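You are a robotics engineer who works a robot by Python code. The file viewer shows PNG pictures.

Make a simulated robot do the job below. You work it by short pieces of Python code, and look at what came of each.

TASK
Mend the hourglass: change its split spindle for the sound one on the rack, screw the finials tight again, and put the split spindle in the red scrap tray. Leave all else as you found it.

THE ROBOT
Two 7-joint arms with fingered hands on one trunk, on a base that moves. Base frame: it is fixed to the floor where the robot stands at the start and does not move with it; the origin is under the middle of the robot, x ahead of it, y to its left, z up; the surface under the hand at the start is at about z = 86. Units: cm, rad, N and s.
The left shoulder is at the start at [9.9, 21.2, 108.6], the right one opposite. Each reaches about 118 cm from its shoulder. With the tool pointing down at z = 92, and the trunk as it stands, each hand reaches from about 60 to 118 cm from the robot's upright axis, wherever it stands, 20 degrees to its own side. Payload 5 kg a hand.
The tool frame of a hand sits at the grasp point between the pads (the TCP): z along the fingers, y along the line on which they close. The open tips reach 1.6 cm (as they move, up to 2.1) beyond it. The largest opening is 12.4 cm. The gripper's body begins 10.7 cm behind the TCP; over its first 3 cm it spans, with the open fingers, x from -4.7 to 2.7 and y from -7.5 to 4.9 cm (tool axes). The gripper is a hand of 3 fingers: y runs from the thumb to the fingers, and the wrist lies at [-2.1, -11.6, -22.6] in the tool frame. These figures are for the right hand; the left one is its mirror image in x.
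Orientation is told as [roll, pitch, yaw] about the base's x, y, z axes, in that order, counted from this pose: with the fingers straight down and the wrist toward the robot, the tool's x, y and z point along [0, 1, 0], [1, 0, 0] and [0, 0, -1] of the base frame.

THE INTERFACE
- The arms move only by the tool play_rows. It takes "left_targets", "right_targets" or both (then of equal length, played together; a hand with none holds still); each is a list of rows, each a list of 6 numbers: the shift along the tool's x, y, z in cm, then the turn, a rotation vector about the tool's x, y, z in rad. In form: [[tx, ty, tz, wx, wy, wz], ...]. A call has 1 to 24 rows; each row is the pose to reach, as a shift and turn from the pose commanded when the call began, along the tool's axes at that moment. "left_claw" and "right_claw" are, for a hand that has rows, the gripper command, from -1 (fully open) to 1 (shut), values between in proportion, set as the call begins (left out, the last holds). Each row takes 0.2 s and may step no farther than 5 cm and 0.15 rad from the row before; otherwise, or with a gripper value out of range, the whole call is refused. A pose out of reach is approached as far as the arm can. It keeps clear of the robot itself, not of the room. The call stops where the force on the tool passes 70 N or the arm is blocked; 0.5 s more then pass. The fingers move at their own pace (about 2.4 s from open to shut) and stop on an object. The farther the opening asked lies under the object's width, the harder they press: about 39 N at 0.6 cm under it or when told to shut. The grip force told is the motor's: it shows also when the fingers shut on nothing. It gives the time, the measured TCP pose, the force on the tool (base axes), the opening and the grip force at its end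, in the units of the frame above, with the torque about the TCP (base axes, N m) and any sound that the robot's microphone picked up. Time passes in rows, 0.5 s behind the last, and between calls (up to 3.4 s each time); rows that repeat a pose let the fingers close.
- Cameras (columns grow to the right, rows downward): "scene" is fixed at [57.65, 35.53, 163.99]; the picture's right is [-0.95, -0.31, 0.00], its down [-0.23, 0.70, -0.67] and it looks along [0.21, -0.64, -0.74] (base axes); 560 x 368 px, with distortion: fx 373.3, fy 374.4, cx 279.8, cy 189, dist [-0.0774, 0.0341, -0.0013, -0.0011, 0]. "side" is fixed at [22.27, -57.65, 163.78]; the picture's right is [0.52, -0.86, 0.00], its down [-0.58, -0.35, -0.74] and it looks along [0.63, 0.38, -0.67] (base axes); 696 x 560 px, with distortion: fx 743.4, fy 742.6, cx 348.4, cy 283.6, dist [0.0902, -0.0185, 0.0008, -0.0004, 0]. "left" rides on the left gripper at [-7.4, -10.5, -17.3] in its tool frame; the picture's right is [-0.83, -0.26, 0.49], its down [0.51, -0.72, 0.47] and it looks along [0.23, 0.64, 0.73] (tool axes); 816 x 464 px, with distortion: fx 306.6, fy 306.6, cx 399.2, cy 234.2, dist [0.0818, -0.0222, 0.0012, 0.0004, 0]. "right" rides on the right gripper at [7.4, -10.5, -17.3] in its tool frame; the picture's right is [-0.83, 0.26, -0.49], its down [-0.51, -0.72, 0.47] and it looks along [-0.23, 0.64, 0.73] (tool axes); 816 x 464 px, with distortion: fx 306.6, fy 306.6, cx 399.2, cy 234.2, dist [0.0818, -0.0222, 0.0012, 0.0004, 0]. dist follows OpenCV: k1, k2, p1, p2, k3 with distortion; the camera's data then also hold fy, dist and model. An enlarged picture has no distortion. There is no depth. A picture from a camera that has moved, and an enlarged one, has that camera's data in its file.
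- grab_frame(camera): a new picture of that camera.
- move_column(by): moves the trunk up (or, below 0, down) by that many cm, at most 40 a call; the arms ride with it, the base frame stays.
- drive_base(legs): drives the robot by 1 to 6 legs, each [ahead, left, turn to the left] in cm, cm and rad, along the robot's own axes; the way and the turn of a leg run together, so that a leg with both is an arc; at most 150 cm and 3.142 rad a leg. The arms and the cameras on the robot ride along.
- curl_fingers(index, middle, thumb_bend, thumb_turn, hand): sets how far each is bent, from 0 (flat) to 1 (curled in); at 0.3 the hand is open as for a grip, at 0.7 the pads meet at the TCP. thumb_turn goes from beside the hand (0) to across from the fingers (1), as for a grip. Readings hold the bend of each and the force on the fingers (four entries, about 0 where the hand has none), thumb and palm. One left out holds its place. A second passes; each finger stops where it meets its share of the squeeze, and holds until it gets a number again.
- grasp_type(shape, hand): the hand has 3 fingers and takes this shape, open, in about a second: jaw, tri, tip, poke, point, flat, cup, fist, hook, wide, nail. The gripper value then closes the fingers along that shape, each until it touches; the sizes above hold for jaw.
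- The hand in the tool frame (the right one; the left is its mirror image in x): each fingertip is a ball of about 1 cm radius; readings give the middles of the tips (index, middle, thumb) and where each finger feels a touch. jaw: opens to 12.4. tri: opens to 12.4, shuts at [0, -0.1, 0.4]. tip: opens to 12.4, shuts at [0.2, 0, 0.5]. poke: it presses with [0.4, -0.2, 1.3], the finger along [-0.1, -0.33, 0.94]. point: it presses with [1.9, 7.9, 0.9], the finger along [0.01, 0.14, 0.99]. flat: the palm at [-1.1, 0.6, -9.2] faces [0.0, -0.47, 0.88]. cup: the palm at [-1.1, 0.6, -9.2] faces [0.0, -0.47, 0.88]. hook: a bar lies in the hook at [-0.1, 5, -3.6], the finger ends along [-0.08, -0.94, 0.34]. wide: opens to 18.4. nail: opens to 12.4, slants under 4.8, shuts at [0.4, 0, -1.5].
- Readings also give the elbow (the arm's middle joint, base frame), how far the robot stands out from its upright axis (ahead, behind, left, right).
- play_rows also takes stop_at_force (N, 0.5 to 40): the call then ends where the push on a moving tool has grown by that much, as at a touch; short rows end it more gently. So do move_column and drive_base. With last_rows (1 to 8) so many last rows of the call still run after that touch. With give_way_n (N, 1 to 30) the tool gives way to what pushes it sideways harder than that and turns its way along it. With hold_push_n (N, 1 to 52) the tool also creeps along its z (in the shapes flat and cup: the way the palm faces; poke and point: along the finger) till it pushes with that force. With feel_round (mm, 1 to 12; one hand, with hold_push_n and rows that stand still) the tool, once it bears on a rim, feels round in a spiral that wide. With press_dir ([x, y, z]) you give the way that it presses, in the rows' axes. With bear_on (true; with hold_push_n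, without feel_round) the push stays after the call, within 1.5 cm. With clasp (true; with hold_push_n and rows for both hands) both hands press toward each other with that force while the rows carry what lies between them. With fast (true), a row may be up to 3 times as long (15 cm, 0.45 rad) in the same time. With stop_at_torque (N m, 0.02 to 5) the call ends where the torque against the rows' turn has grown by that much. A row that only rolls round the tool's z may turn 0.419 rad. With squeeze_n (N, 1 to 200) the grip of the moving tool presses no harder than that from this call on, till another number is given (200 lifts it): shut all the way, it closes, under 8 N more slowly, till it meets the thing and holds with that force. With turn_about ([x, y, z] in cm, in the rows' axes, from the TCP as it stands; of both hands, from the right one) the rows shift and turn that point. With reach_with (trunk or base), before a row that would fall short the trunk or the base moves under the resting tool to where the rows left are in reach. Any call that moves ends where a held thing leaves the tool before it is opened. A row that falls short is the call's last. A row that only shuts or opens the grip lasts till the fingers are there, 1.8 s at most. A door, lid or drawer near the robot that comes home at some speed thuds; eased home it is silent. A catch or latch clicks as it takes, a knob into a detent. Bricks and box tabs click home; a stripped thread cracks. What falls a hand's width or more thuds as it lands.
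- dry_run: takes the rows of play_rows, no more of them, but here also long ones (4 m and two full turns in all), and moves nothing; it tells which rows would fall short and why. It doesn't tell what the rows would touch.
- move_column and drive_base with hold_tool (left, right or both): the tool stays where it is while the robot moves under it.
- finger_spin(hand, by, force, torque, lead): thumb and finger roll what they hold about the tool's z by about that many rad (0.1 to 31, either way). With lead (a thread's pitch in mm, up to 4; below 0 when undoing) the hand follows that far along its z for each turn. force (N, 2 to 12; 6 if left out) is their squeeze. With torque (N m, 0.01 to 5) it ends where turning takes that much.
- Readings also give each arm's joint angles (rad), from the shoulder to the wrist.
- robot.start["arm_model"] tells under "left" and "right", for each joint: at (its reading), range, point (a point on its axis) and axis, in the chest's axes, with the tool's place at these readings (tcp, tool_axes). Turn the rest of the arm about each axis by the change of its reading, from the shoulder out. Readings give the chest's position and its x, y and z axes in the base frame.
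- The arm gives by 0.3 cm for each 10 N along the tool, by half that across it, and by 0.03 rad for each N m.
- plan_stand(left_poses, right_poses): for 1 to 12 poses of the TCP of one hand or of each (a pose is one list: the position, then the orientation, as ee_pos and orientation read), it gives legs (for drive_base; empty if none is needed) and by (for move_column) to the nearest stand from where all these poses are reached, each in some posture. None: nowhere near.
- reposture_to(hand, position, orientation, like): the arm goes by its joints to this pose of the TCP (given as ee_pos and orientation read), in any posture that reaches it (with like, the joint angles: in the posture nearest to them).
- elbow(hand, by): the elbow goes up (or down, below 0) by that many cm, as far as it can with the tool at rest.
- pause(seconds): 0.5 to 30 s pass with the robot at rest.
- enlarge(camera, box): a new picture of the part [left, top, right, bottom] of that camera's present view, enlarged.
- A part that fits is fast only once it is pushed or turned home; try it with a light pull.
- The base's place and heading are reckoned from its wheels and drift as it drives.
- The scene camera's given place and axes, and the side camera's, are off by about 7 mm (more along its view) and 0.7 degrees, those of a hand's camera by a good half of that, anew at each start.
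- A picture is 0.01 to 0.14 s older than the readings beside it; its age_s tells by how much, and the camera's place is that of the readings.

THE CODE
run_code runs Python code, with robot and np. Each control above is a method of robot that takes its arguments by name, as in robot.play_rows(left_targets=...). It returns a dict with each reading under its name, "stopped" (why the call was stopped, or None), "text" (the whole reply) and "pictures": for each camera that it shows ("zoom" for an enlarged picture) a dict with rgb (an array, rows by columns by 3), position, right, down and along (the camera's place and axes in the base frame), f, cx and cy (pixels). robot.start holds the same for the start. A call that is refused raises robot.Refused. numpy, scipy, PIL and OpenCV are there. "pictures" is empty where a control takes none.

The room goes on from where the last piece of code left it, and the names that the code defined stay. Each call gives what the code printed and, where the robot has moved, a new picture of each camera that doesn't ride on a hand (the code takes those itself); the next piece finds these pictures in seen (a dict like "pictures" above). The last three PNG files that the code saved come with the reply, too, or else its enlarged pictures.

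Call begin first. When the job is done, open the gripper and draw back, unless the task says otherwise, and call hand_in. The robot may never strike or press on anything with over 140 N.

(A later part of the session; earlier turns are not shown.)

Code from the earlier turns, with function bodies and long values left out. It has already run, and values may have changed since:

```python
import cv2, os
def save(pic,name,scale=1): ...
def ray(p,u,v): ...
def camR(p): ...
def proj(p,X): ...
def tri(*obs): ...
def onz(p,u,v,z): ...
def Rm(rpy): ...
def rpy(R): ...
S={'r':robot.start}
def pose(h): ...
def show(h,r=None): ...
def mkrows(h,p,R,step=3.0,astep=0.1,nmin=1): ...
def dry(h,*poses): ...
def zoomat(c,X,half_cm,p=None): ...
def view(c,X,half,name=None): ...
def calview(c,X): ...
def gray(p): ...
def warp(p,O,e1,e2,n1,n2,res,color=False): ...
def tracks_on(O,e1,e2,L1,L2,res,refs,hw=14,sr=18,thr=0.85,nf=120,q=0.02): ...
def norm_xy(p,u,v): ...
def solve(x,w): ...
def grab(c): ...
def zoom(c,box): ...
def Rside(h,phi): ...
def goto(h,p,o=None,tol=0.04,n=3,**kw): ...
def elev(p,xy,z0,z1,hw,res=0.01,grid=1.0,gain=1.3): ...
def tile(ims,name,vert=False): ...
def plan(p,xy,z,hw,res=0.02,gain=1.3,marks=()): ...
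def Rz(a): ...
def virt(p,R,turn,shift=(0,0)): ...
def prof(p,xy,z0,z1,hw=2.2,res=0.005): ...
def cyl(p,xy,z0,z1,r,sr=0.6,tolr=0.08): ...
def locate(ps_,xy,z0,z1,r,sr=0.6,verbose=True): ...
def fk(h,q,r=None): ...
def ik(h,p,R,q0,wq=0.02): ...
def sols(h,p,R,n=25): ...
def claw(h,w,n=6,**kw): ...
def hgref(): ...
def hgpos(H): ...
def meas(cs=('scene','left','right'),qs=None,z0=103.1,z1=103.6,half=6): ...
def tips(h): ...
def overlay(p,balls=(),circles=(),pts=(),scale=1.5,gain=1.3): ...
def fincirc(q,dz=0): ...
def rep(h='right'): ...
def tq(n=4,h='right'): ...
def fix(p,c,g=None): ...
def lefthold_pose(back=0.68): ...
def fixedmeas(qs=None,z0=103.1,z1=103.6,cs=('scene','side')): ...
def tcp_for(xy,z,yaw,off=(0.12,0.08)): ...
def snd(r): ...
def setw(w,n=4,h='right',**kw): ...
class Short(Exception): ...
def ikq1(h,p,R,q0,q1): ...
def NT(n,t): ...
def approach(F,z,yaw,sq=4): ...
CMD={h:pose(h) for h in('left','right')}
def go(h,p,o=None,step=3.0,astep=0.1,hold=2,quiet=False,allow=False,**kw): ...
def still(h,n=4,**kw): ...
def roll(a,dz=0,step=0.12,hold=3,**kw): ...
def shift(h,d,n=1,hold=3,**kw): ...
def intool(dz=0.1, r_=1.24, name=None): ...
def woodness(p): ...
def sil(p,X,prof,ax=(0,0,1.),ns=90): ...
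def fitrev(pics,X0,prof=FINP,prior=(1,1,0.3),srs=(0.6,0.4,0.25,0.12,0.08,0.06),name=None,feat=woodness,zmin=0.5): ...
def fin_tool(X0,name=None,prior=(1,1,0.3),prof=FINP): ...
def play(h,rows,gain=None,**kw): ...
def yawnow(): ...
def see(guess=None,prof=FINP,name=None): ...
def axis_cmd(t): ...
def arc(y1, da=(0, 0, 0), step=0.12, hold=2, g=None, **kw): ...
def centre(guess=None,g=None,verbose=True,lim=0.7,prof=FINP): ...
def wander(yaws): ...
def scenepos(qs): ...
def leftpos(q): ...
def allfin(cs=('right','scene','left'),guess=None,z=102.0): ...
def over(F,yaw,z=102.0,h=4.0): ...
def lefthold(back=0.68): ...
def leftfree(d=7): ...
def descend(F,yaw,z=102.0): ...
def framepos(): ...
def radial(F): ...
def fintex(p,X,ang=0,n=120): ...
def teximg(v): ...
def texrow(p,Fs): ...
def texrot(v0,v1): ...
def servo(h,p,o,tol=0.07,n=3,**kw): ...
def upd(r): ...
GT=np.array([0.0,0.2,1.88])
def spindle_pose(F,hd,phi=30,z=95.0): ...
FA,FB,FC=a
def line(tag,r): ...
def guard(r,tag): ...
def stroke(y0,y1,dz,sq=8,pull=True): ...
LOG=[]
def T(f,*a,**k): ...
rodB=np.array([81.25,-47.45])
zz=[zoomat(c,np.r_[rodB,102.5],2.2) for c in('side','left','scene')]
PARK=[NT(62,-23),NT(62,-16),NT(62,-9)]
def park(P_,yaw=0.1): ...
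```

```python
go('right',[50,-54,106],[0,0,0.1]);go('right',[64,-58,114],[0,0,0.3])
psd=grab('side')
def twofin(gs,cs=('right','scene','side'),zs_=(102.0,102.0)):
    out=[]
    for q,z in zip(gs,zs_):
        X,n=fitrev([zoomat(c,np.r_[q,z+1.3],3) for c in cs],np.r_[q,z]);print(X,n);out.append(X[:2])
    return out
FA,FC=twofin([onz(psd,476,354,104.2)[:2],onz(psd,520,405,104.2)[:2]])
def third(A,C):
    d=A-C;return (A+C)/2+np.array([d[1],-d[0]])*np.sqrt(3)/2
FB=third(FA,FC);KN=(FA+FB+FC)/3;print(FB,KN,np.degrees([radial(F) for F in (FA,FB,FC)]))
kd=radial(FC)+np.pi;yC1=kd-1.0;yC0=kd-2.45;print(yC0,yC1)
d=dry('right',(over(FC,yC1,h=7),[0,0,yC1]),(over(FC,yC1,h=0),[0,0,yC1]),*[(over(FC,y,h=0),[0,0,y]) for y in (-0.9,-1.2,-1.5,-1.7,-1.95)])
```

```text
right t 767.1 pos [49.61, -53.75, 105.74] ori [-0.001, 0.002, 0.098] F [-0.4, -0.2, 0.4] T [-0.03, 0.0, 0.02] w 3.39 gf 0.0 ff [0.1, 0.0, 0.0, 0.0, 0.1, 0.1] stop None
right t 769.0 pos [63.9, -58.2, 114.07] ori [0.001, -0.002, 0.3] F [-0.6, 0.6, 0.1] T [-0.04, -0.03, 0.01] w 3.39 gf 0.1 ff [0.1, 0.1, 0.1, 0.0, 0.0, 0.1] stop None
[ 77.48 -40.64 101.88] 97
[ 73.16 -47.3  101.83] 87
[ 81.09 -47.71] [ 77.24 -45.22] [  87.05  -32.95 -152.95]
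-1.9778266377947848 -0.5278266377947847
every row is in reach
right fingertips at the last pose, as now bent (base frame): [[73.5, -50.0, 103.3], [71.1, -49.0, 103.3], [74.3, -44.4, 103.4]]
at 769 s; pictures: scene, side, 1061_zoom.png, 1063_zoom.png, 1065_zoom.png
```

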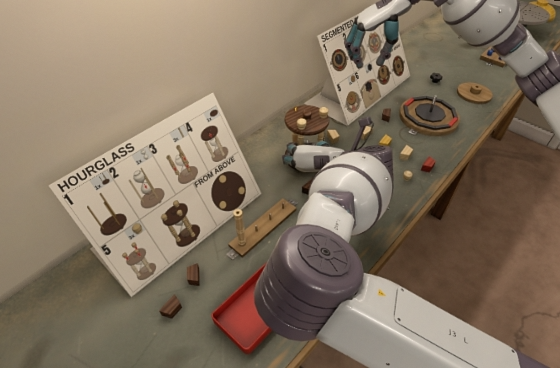

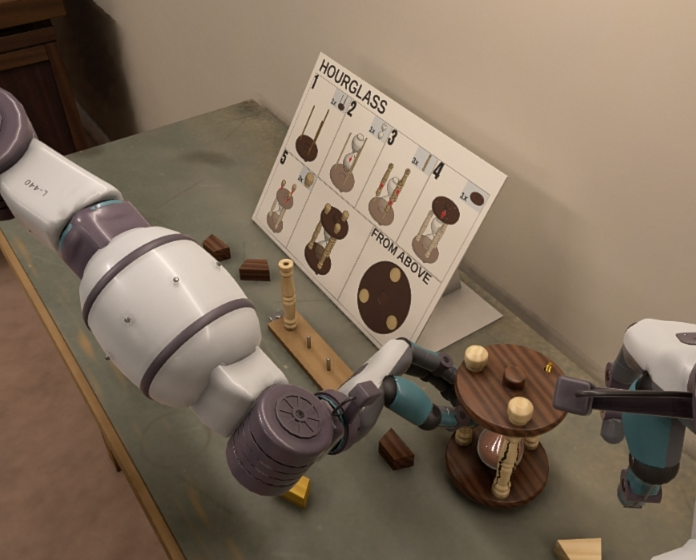

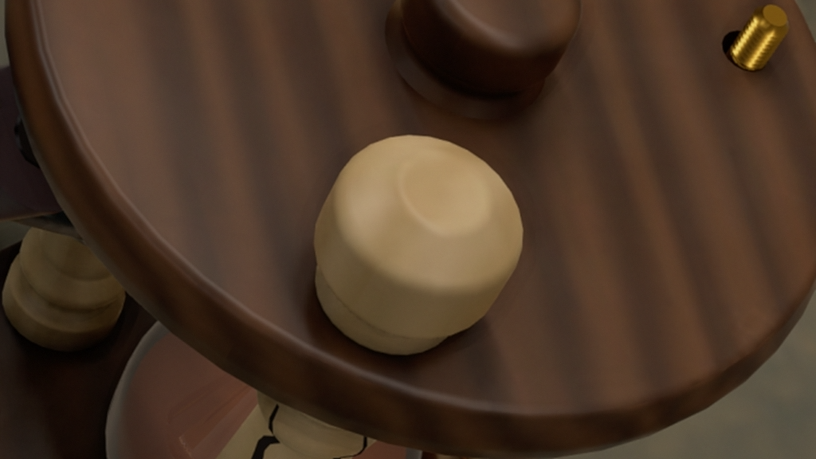

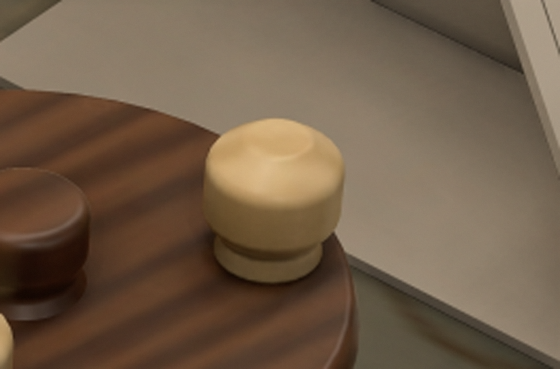

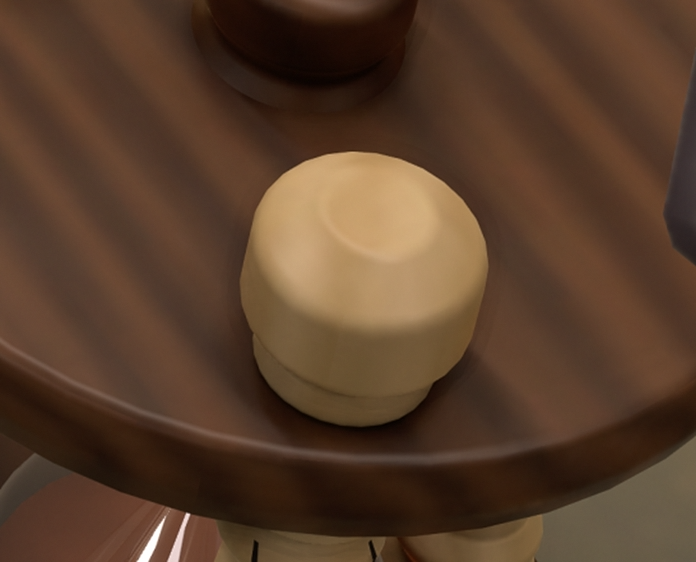

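```python
yC0,yC1=-1.85,-0.55
go('right',over(FC,-0.5,h=7),[0,0,-0.5])
go('right',over(FC,yC0,h=5),[0,0,yC0]);print(S['r']['right_joint angles'],S['r']['right_elbow'])
descend(FC,yC0,101.9)
line('grip',setw(1.0,8,squeeze_n=4));line('grip',setw(1.0,4,squeeze_n=14));rep()
for i in range(9):
    r=arc(yawnow()+0.05,step=0.05,hold=2);line('turn',r);guard(r,'brk')
save(zoomat('scene',np.r_[KN,101],8),'a.png',1.5)
```

```text
right t 771.4 pos [72.97, -47.38, 110.89] ori [0.0, 0.0, -0.504] F [0.3, 0.6, -0.7] T [0.01, -0.03, -0.02] w 3.39 gf 0.1 ff [0.0, 0.0, 0.0, 0.1, 0.1, 0.0] stop None
right t 774.7 pos [73.26, -47.06, 109.1] ori [0.001, 0.0, -1.851] F [0.4, -0.5, -0.7] T [-0.02, 0.0, 0.0] w 3.39 gf 0.0 ff [0.0, 0.1, 0.0, 0.0, 0.0, 0.0] stop None
[2.777, 0.49, -1.948, 1.367, 1.562, -2.014, 2.217] [33.79, -53.14, 129.23]
 seen [-0.48 -0.03  4.17] [ 72.87 -47.13 101.93] 44
 seen [0.17 0.57 1.94] [ 72.94 -47.07 102.05] 61
grip e [ 0.11  0.09 -0.04] z 103.8 yaw -1.849 mF [0.36, 0.69, -0.08] Tz -0.02 w 1.85 ff [0.9, 0.7, 2.6] | L [-0.02, -0.52, -0.73] 1.35 
grip e [ 0.11  0.1  -0.07] z 103.77 yaw -1.849 mF [0.49, 1.06, 0.08] Tz 0.02 w 1.81 ff [4.2, 3.7, 8.6] | L [0.1, -0.57, -0.57] 1.35 
  meanF [0.49, 1.06, 0.08] tips [[1.19, 1.55, 0.46], [-1.21, 1.72, 0.39], [0.05, -2.04, 0.29]] touch [[0.66, 1.05, 0.5], [-0.84, 1.05, 0.47], [0.03, -1.07, 0.28]]
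turn e [ 0.1   0.07 -0.04] z 103.8 yaw -1.798 mF [1.01, 1.17, 0.36] Tz -0.01 w 1.62 ff [4.3, 4.3, 9.4] | L [-0.75, -0.75, -0.86] 1.34 
turn e [ 0.03  0.19 -0.05] z 103.79 yaw -1.75 mF [2.26, 1.51, 0.4] Tz -0.04 w 1.58 ff [5.8, 5.9, 12.9] | L [-1.96, -1.1, -0.12] 1.34 
turn e [0.09 0.12 0.  ] z 103.84 yaw -1.701 mF [1.18, 1.13, -0.33] Tz -0.07 w 1.64 ff [5.8, 6.2, 12.8] | L [-1.38, -0.48, -0.7] 1.34 
turn e [ 0.07  0.09 -0.02] z 103.82 yaw -1.656 mF [2.03, 1.45, 0.15] Tz -0.05 w 1.69 ff [5.3, 6.0, 13.0] | L [-1.61, -0.87, -0.14] 1.34 
turn e [ 0.11  0.12 -0.05] z 103.79 yaw -1.599 mF [1.68, 0.93, 0.01] Tz -0.04 w 1.74 ff [5.0, 6.3, 13.0] | L [-1.69, -1.39, -0.69] 1.34 
turn e [ 0.    0.1  -0.02] z 103.82 yaw -1.551 mF [2.19, 1.73, 0.08] Tz -0.04 w 1.65 ff [4.7, 6.7, 12.8] | L [-2.22, -1.56, -0.36] 1.34 
turn e [-0.03  0.05 -0.02] z 103.82 yaw -1.508 mF [2.38, 2.17, 0.2] Tz -0.06 w 1.65 ff [4.6, 6.3, 12.9] | L [-2.04, -1.64, 0.34] 1.34 
turn e [ 0.11  0.15 -0.02] z 103.82 yaw -1.452 mF [1.98, 1.87, -0.01] Tz -0.08 w 1.66 ff [4.6, 6.4, 12.4] | L [-1.83, -1.53, -0.33] 1.34 
turn e [ 0.09  0.1  -0.01] z 103.83 yaw -1.407 mF [2.45, 2.26, 0.14] Tz -0.05 w 1.66 ff [4.6, 6.4, 12.2] | L [-2.7, -1.36, 0.69] 1.23
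at 790 s; pictures: scene, side, a.png
```

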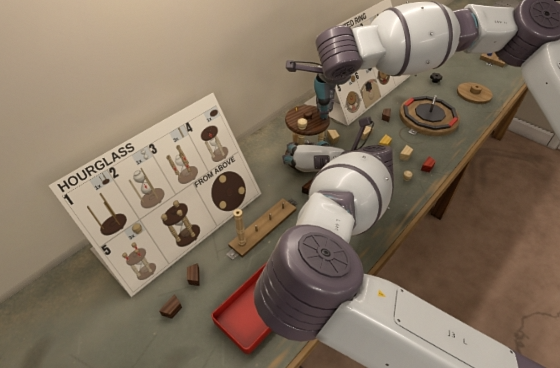

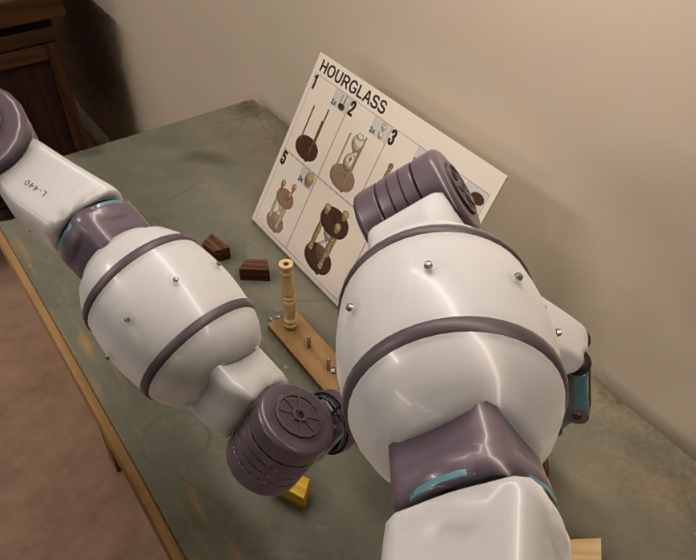

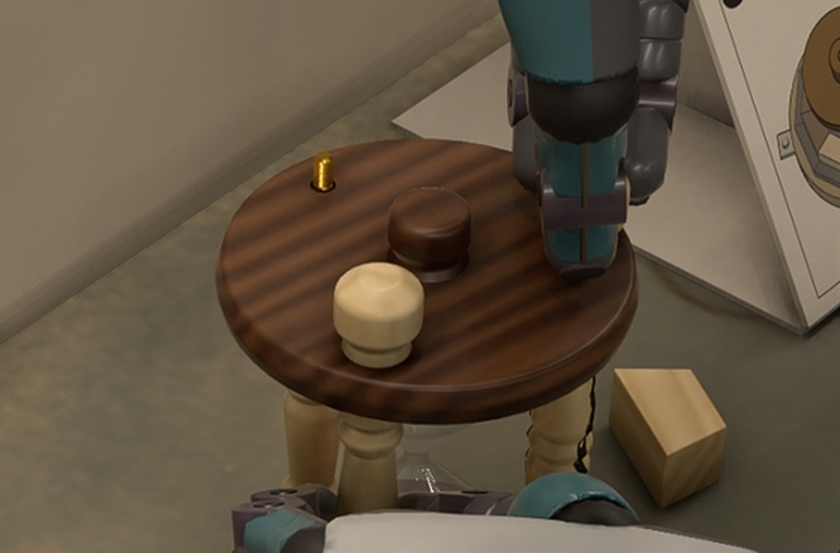

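```python
line('t',arc(yC1,(0,0,0.015),hold=2));setw(3.4,4)
yC0,yC1=-1.7,-0.5
arc(yC0)
def stroke(y0,y1,dz,sq=8,pull=True,home=None,w_open=3.4):
    t,X=centre(verbose=False)
    r=setw(1.0,6,squeeze_n=sq);F0=r['right_mean force'];guard(r,'grip');ff=r['right_finger forces']
    if min(ff[0],ff[1],ff[4])<0.6: line('weak',r)
    da=np.zeros(2) if home is None else np.clip(0.4*(np.array(home)-X[:2]),-0.12,0.12)
    r=arc(y1,np.r_[da,dz],step=0.145,hold=3);F1=r.get('right_mean force');tz=r['right_ft_torque'][2];guard(r,'turn')
    s='X %s F0 %s F1 %s tz %.2f L %s'%(X,F0,F1,tz,r['left_gripper_width'])
    if pull:
        up=0
        for k in range(4):
            r=shift('right',[0,0,0.15],hold=4);up+=0.15;s+=' pull %.1f'%r['right_mean force'][2]
            if r['right_mean force'][2]<-1.1: break
        else:
            print(s,'FREE?');return 'free'
        shift('right',[0,0,-up],hold=1)
    setw(w_open,3);arc(y0,step=0.145);print(s);LOG.append(X)
homeC=np.array([73.1,-47.25]);angC=1.3
for i in range(8):
    stroke(yC0,yC1,0.02,sq=10 if i<2 else 8,pull=False,home=homeC);angC+=1.2
print(angC)
save(zoomat('left',np.r_[FC,103],3),'b.png');save(zoomat('scene',np.r_[KN,102],6),'a.png',1.5)
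```

```text
t e [ 0.06  0.06 -0.03] z 103.82 yaw -0.549 mF [1.55, 3.17, -0.14] Tz 0.02 w 1.65 ff [6.4, 6.6, 12.0] | L [-2.16, -2.35, 0.92] 1.23 
X [ 72.77 -47.22 102.05] F0 [0.32, 1.97, 0.07] F1 [1.36, 2.18, -0.22] tz -0.05 L 1.3
X [ 72.98 -47.25 101.94] F0 [0.1, -0.25, 0.05] F1 [0.24, 0.47, -0.39] tz 0.01 L 1.26
X [ 72.84 -47.18 101.93] F0 [0.11, 0.61, 0.19] F1 [0.56, 0.22, -0.32] tz 0.02 L 1.1
X [ 72.82 -47.32 102.  ] F0 [0.04, 0.77, 0.22] F1 [0.07, 0.99, -0.22] tz -0.03 L 1.42
X [ 72.95 -47.09 102.05] F0 [-0.04, 0.51, 0.2] F1 [-0.11, 0.01, 0.02] tz -0.01 L 1.38
X [ 72.82 -47.16 101.99] F0 [-0.17, -0.36, 0.08] F1 [-0.82, 0.02, 0.37] tz 0.00 L 1.32
X [ 72.84 -47.17 102.11] F0 [0.04, 0.82, 0.03] F1 [1.19, 1.29, 0.06] tz -0.02 L 1.32
X [ 72.83 -47.18 102.05] F0 [0.03, 0.09, 0.03] F1 [-0.14, -0.1, -0.01] tz 0.02 L 1.08
10.899999999999999
at 873 s; pictures: scene, side, b.png, a.png
```

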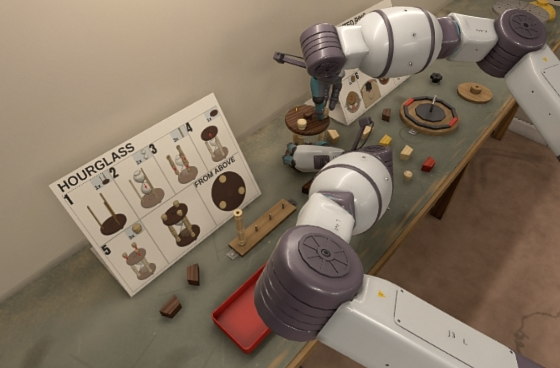

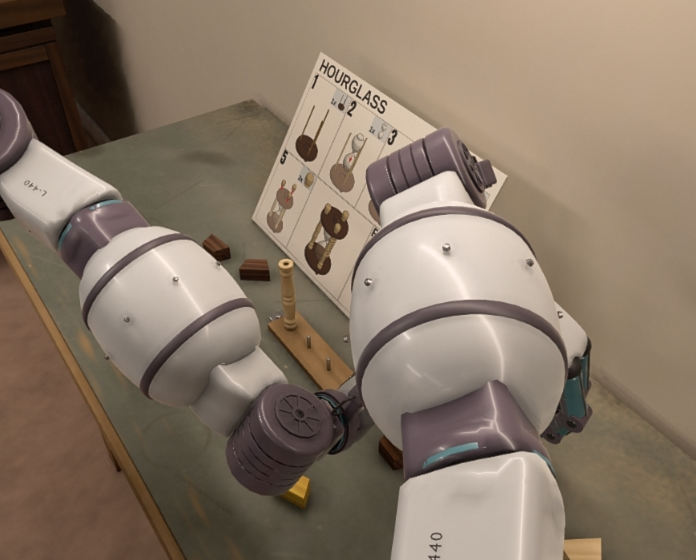

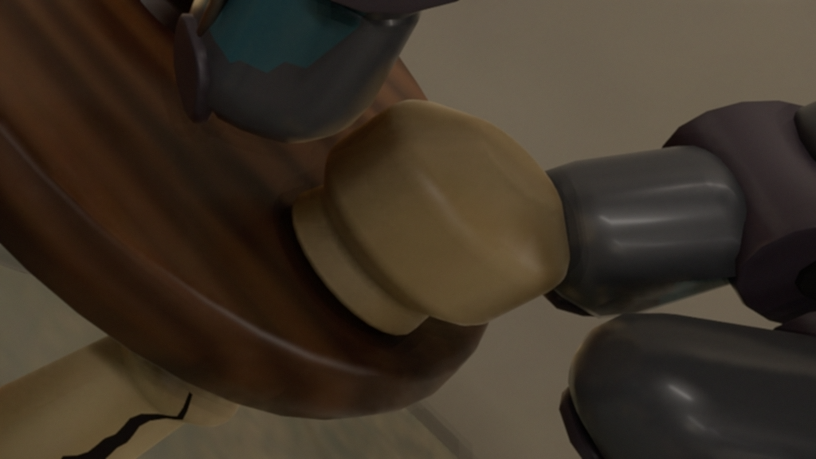

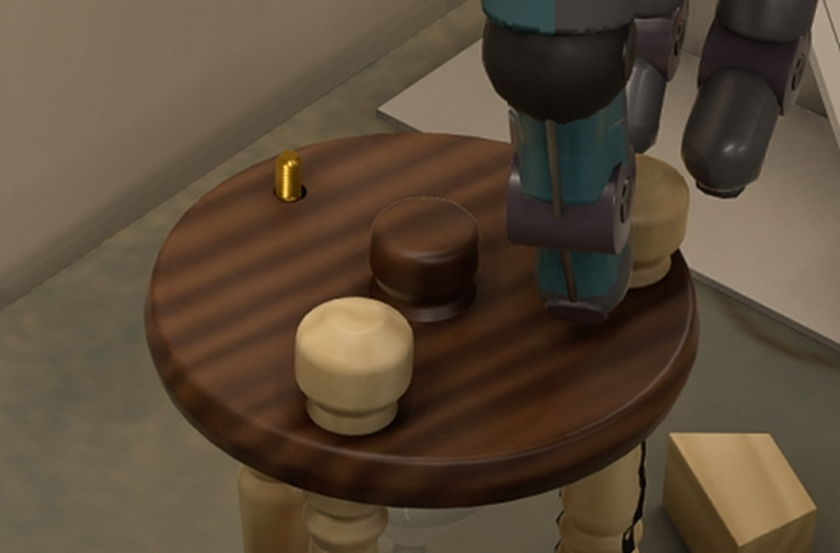

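```python
res=None
for i in range(20):
    res=stroke(yC0,yC1,0.02,sq=8,pull=angC>20,home=homeC);angC+=1.2
    if res=='free': break
print(angC,res)
save(zoomat('left',np.r_[FC,103],3),'b.png');save(zoomat('scene',np.r_[KN,102],6),'a.png',1.5)
```

```text
X [ 72.73 -47.26 102.07] F0 [0.1, 0.79, 0.18] F1 [-0.37, 2.17, 1.07] tz -0.02 L 1.06
X [ 72.86 -47.2  102.18] F0 [-0.61, -0.74, 0.3] F1 [-0.14, 0.7, -0.07] tz 0.00 L 1.18
X [ 72.84 -47.23 102.15] F0 [0.25, 0.86, 0.07] F1 [0.64, 0.4, 0.23] tz -0.02 L 1.29
X [ 72.83 -47.23 102.1 ] F0 [0.78, 1.03, 0.39] F1 [1.66, 1.3, 0.08] tz -0.03 L 1.3
X [ 72.81 -47.16 102.17] F0 [0.1, 0.49, 0.19] F1 [0.29, 1.4, -0.05] tz -0.01 L 1.3
X [ 73.09 -47.11 102.23] F0 [-0.26, 0.37, 0.05] F1 [0.7, 1.56, 0.03] tz 0.00 L 1.28
X [ 72.91 -47.22 102.22] F0 [0.03, 0.38, -0.02] F1 [0.7, 0.16, 0.1] tz -0.05 L 1.29
X [ 72.93 -47.12 102.23] F0 [-0.2, -0.46, 0.11] F1 [0.39, 0.36, 0.2] tz -0.01 L 1.26
X [ 72.95 -47.14 102.28] F0 [0.14, -0.36, 0.14] F1 [0.78, 0.74, -0.05] tz -0.02 L 1.23 pull -1.6
X [ 72.96 -47.16 102.29] F0 [-0.1, 1.22, 0.25] F1 [1.46, 2.44, 0.07] tz -0.01 L 1.23 pull -2.9
X [ 73.03 -47.34 102.3 ] F0 [0.77, 0.83, 0.04] F1 [0.22, 0.62, 0.4] tz -0.01 L 1.25 pull -1.1 pull -3.8
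X [ 73.1  -47.27 102.32] F0 [-0.55, -0.04, 0.07] F1 [0.86, 2.43, -1.05] tz -0.05 L 1.17 pull -1.0 pull -3.1
X [ 72.95 -47.22 102.39] F0 [0.06, 0.6, 0.16] F1 [0.55, 1.68, 0.12] tz 0.00 L 1.26 pull 0.2 pull -0.3 pull -0.1 pull -0.1 FREE?
26.49999999999999 free
at 1008 s; pictures: scene, side, b.png, a.png
```

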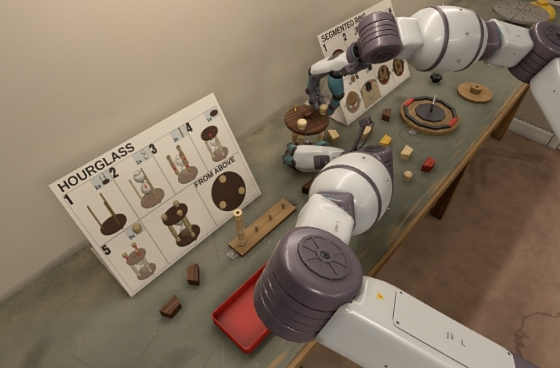

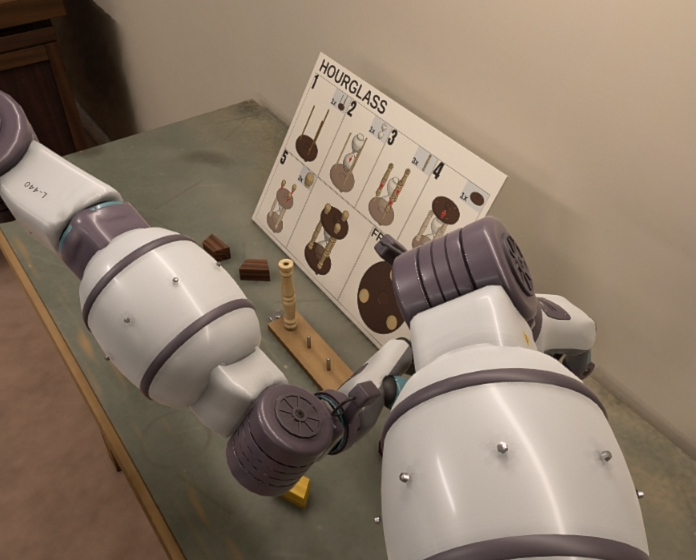

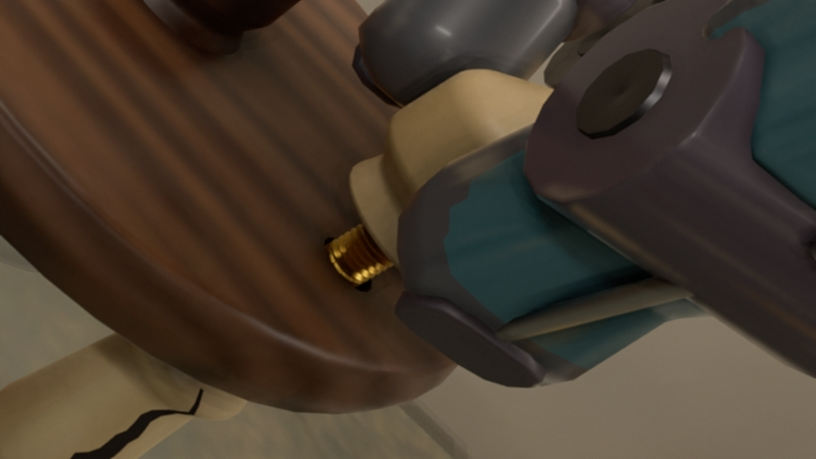

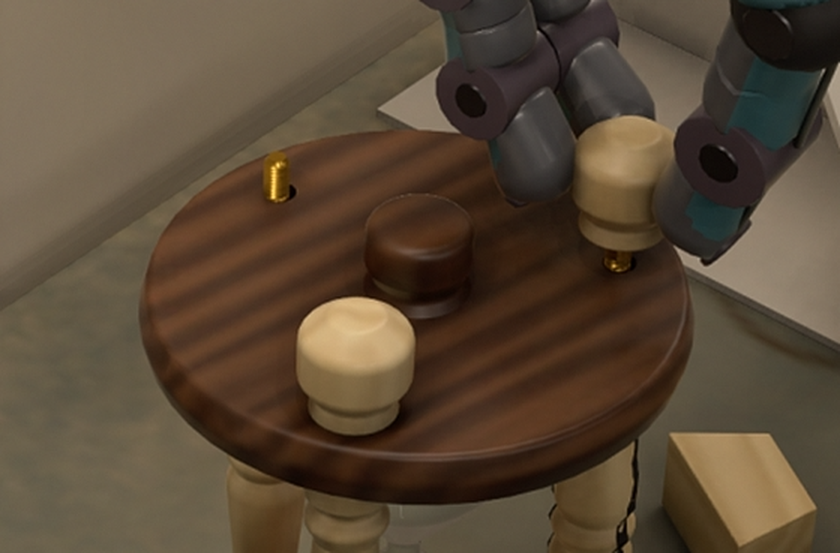

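```python
line('p',shift('right',[0,0,1.5],n=3,hold=2));shift('right',[0,0,4.0],n=3,hold=1)
go('right',[68,-55,113],[0,0,0.1]);go('right',[54,-54,108],[0,0,0.2]);go('right',[50,-46,100],[0,0,0.2])
PKC=park(PARK[1],0.2)
go('right',[50,-50,104],[0,0,0.2]);go('right',[66,-57,114],[0,0,0.3])
FA=twofin([FA])[0];FC=np.array([73.05,-47.25]);FB=third(FA,FC);KN=(FA+FB+FC)/3
kd=radial(FA)-np.pi;yA0=kd+1.0;yA1=kd+2.5;print(yA0,yA1)
d=dry('right',(over(FA,0.4,h=7),[0,0,0.4]),(over(FA,0.4,h=0),[0,0,0.4]),*[(over(FA,y,h=0),[0,0,y]) for y in (yA1,0.2,0,-0.2,yA0)])
```

```text
p e [0.01 0.02 0.07] z 106.29 yaw -0.503 mF [0.07, 0.16, 0.01] Tz 0.03 w 1.79 ff [3.3, 4.4, 6.1] | L [-0.77, -0.97, -0.58] 1.2 
right t 1011.9 pos [67.9, -55.11, 112.93] ori [0.002, 0.0, 0.1] F [-0.4, -0.6, 0.0] T [-0.02, 0.0, -0.01] w 1.79 gf 8.2 ff [2.8, 4.8, 0.1, 0.0, 6.3, 0.1] stop None
right t 1013.5 pos [54.1, -53.52, 107.88] ori [0.003, -0.002, 0.201] F [-0.6, 0.6, -0.5] T [0.04, -0.02, 0.02] w 1.79 gf 7.9 ff [2.6, 5.1, 0.0, 0.0, 6.0, 0.0] stop None
right t 1014.8 pos [50.41, -45.79, 100.16] ori [0.0, -0.001, 0.2] F [0.1, -0.1, -0.5] T [0.03, 0.0, 0.01] w 1.79 gf 7.7 ff [2.5, 4.9, 0.0, 0.1, 5.9, 0.0] stop None
right t 1015.9 pos [49.75, -40.38, 95.95] ori [0.0, -0.001, 0.198] F [-1.2, -0.1, 0.4] T [-0.02, 0.04, 0.03] w 1.9 gf 8.3 ff [2.6, 5.6, 0.0, 0.1, 6.4, 0.0] stop None
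right t 1017.4 pos [49.51, -40.3, 88.85] ori [0.002, -0.001, 0.2] F [-0.6, -0.6, 0.3] T [0.0, 0.01, 0.01] w 1.9 gf 7.8 ff [2.9, 4.9, 0.0, 0.1, 5.9, 0.0] stop None
set e [0.   0.05 0.12] z 87.95 yaw 0.2 mF [-0.18, -0.11, 1.97] Tz 0.0 w 1.89 ff [2.9, 4.6, 6.1] | L [-0.07, -0.06, -1.69] 1.31 
open e [-0.13 -0.12  0.03] z 87.86 yaw 0.2 mF [0.17, 0.04, 0.48] Tz 0.01 w 3.36 ff [0.0, 0.0, 0.0] | L [0.07, -0.01, -1.65] 1.31 
[-0.18  0.19  1.72] [ 49.66 -40.57  86.14] 65
right t 1028.0 pos [50.11, -49.92, 104.15] ori [0.002, -0.001, 0.2] F [0.3, -0.6, 0.2] T [0.01, 0.0, -0.02] w 3.36 gf 0.0 ff [0.0, 0.1, 0.0, 0.0, 0.0, 0.0] stop None
right t 1030.0 pos [66.11, -57.13, 114.06] ori [-0.004, 0.007, 0.301] F [-1.1, -0.6, 0.3] T [-0.01, -0.02, 0.0] w 3.36 gf 0.0 ff [0.0, 0.1, 0.0, 0.0, 0.0, 0.0] stop None
[ 77.5  -40.49 101.89] 99
-0.6299904425820861 0.8700095574179139
every row is in reach
right fingertips at the last pose, as now bent (base frame): [[80.2, -40.7, 103.4], [78.8, -42.8, 103.4], [75.0, -38.6, 103.6]]
at 1030 s; pictures: scene, side, b.png
```

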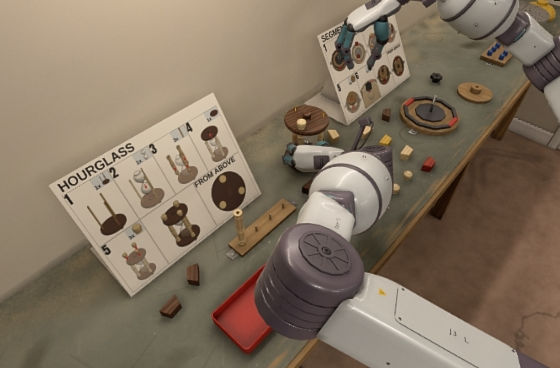

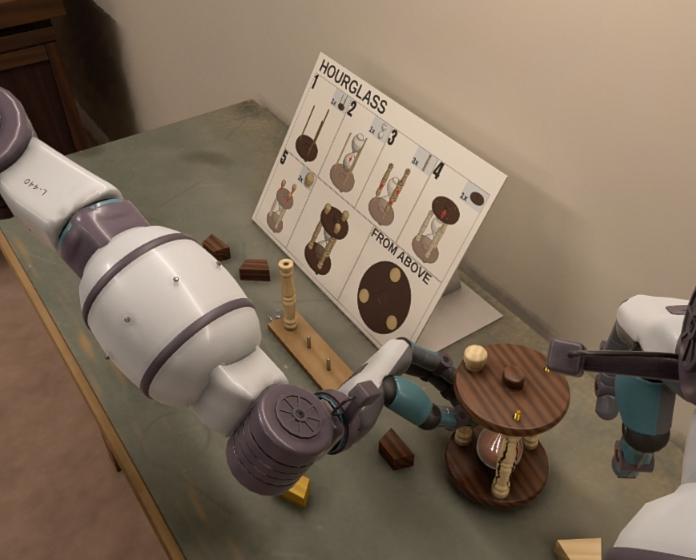

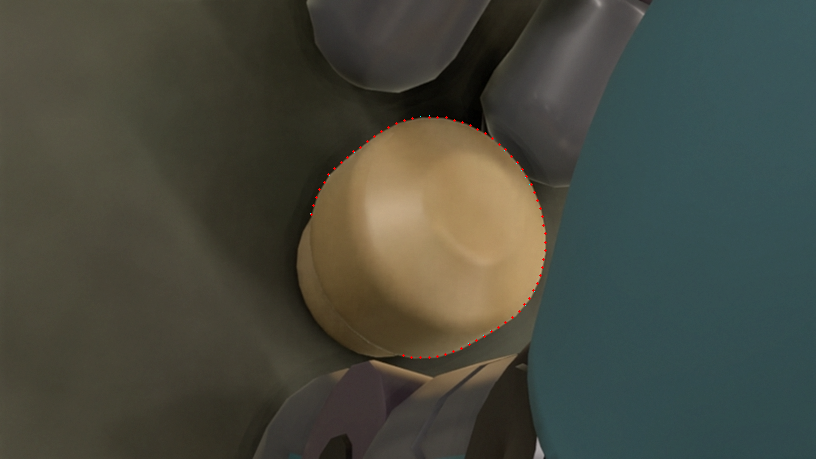

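```python
CMD['left']=pose('left')
setw(2.6,4,'left');show('left');setw(0.6,7,'left',squeeze_n=4);setw(0.6,4,'left',squeeze_n=12);show('left');rep('left')
def goldness(p):
    im=cv2.GaussianBlur(np.asarray(p['rgb']).astype(np.float32),(0,0),1.0)+1
    return np.clip(((im[...,0]-im[...,2])/im[...,0]-0.62)/0.15,0,1)*np.clip((im[...,1]/im[...,0]-0.5)/0.1,0,1)*np.clip((im[...,0]-50)/40,0,1)
def rodpix(c,q,z=102.4):
    p=zoomat(c,np.r_[q,z],2.0);g=goldness(p)>0.5
    n,lab,st,cen=cv2.connectedComponentsWithStats(cv2.morphologyEx(g.astype(np.uint8),cv2.MORPH_CLOSE,np.ones((7,7),np.uint8)))
    if n<2: return None
    i=1+st[1:,4].argmax();return onz(p,*cen[i],z)[:2],st[i,4]
print(rodpix('left',FC),rodpix('scene',FC))
yA0,yA1=-0.55,0.82
go('right',over(FA,0.3,h=8),[0,0,0.3]);go('right',over(FA,yA0,h=5),[0,0,yA0])
descend(FA,yA0,101.95)
angA=3.2
for i in range(3):
    stroke(yA0,yA1,0.022,sq=8,pull=False);angA+=yA1-yA0;print(rodpix('left',FC))
save(zoomat('left',np.r_[KN,102],6),'b.png');save(zoomat('scene',np.r_[KN,102],6),'a.png',1.5)
```

```text
left t 1031.8 pos [77.22, -40.34, 94.89] ori [-1.045, 0.0, 0.556] F [0.6, -1.7, 0.0] T [0.01, -0.02, 0.01] w 2.6 gf 0.1 ff [0.1, 0.0, 0.0, 0.0, 0.1, 0.0] stop None
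left t 1034.9 pos [77.21, -40.35, 94.92] ori [-1.045, 0.0, 0.556] F [0.2, 0.6, 0.9] T [-0.02, 0.04, -0.02] w 1.16 gf 12.2 ff [7.5, 3.5, 0.0, 0.0, 11.3, 0.0] stop None
  meanF [0.27, -0.24, 0.1] tips [[-0.79, 1.54, 0.48], [1.63, 1.6, 0.53], [0.02, -1.63, 0.42]] touch [[-0.7, 0.79, 0.29], [1.42, 0.9, 0.69], [0.02, -0.87, 0.36]]
(array([ 73.2, -47.1]), np.int32(8651)) (array([ 73.11, -46.95]), np.int32(1780))
right t 1037.0 pos [77.14, -40.38, 111.66] ori [-0.007, -0.002, 0.301] F [0.0, 0.2, 0.5] T [0.01, 0.01, 0.02] w 3.36 gf 0.1 ff [0.0, 0.0, 0.0, 0.0, 0.1, 0.0] stop None
right t 1039.2 pos [77.48, -40.45, 108.83] ori [-0.001, 0.0, -0.551] F [-0.2, 0.4, 0.8] T [0.01, -0.02, -0.03] w 3.36 gf 0.1 ff [0.1, 0.1, 0.0, 0.0, 0.0, 0.0] stop None
 seen [-0.18 -0.15  4.36] [ 77.18 -40.43 102.04] 46
 seen [0.03 0.36 1.85] [ 77.3  -40.52 102.  ] 57
X [ 77.29 -40.4  101.96] F0 [0.43, 0.07, -0.06] F1 [-0.92, 0.22, -0.03] tz -0.05 L 1.05
(array([ 74.37, -47.62]), np.int32(6854))
X [ 77.19 -40.25 102.02] F0 [0.69, -0.75, 0.31] F1 [-1.61, 3.38, 3.85] tz -0.03 L 0.53
(array([ 73.42, -45.89]), np.int32(7141))
Traceback (most recent call last):
  File "code81", line 18, in <module>
    stroke(yA0,yA1,0.022,sq=8,pull=False);angA+=yA1-yA0;print(rodpix('left',FC))
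    ~~~~~~^^^^^^^^^^^^^^^^^^^^^^^^^^^^^^^
  File "code78", line 6, in stroke
    t,X=centre(verbose=False)
        ~~~~~~^^^^^^^^^^^^^^^
  File "code50", line 24, in centre
    if n<30 or np.abs(t-g).max()>lim: raise Short('bad sight %s %d'%(t,n))
                                      ^^^^^^^^^^^^^^^^^^^^^^^^^^^^^^^^^^^^
Short: bad sight [-0.61  0.21  1.84] 7
at 1065 s; pictures: scene, side, 1318_zoom.png, 1325_zoom.png, 1327_zoom.png
```

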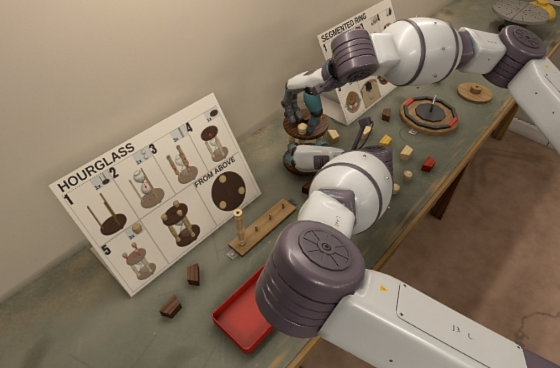

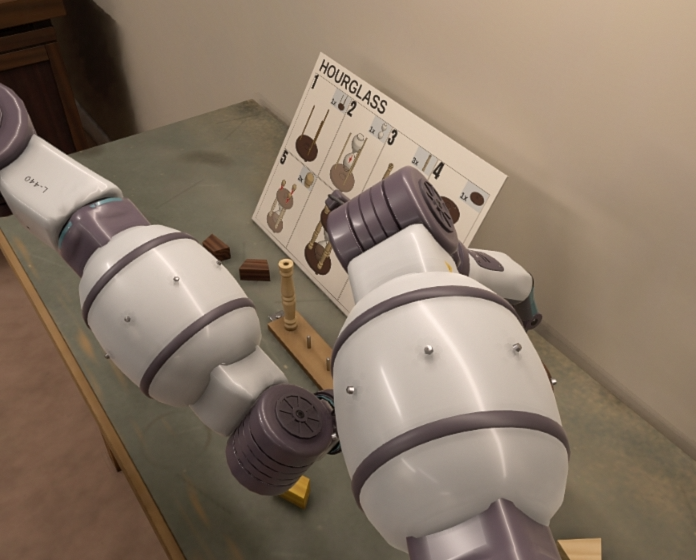

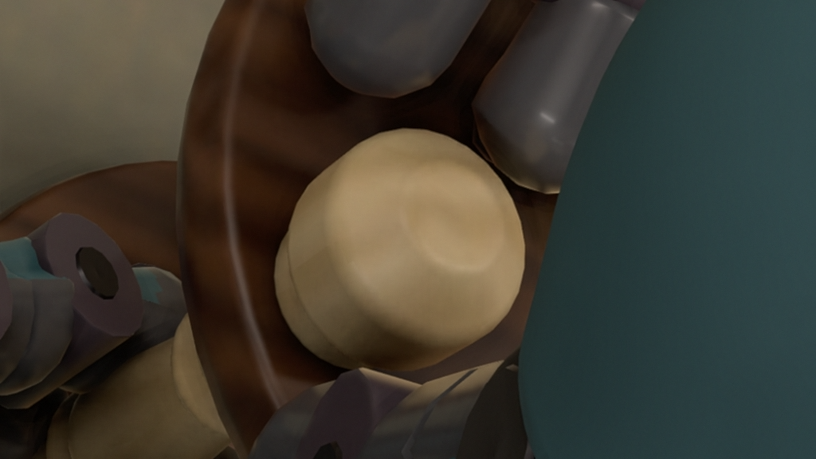

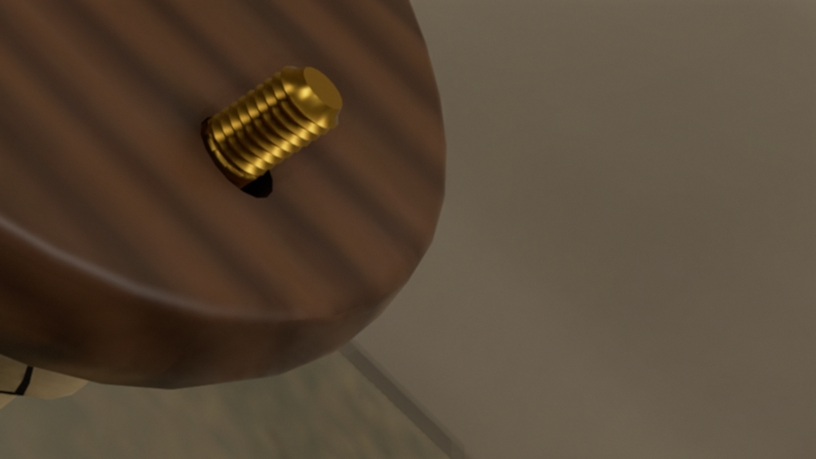

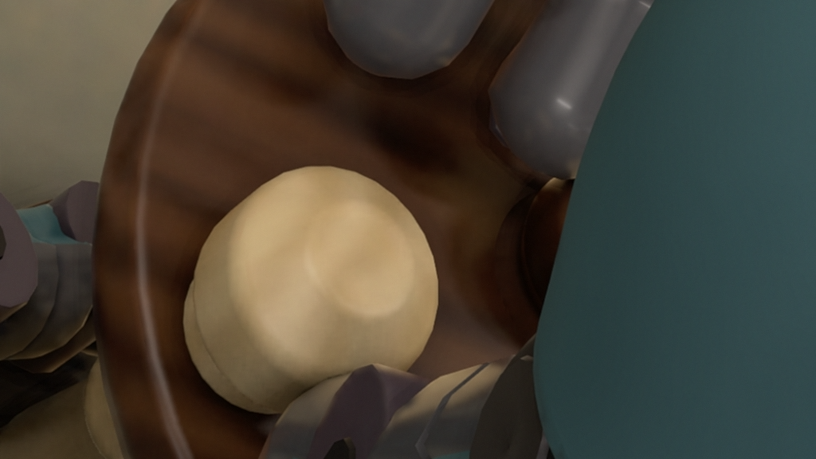

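```python
upd(robot.pause(seconds=1));line('now',S['r']);rep();show('left');rep('left')
P=[zoomat(c,[77.5,-44.5,96],12) for c in ('scene','left')]
tile([elev(p,[77.3,-44.5],83,107,9,0.028) for p in P],'a.png')
save(grab('left'),'b.png',1.4);save(zoomat('right',[77,-42,100],8),'c.png',1.4)
```

```text
now e [-0.18  0.05  0.15] z 104.14 yaw -0.548 mF [0.33, -0.19, 0.32] Tz 0.09 w 3.48 ff [0.0, 1.6, 1.5] | L [0.86, -0.47, -0.11] 0.61 
  meanF [0.33, -0.19, 0.32] tips [[1.19, 2.65, 0.41], [-1.26, 2.74, 0.47], [-0.06, -2.76, 0.38]] touch [None, [-1.81, 2.43, 0.45], [0.57, -2.13, 0.44]]
left t 1065.9 pos [77.09, -40.32, 94.94] ori [-1.042, -0.003, 0.554] F [0.2, 0.3, 1.2] T [0.02, 0.01, -0.02] w 0.61 gf 0.1 ff [0.1, 0.8, 0.1, 0.1, 0.1, 0.1] stop None
  meanF [0.86, -0.47, -0.11] tips [[-0.79, 1.33, 0.52], [1.57, 1.25, 0.48], [-0.04, -1.38, 0.33]] touch [None, [1.9, 0.78, -0.07], None]
at 1066 s; pictures: scene, side, a.png, b.png, c.png
```

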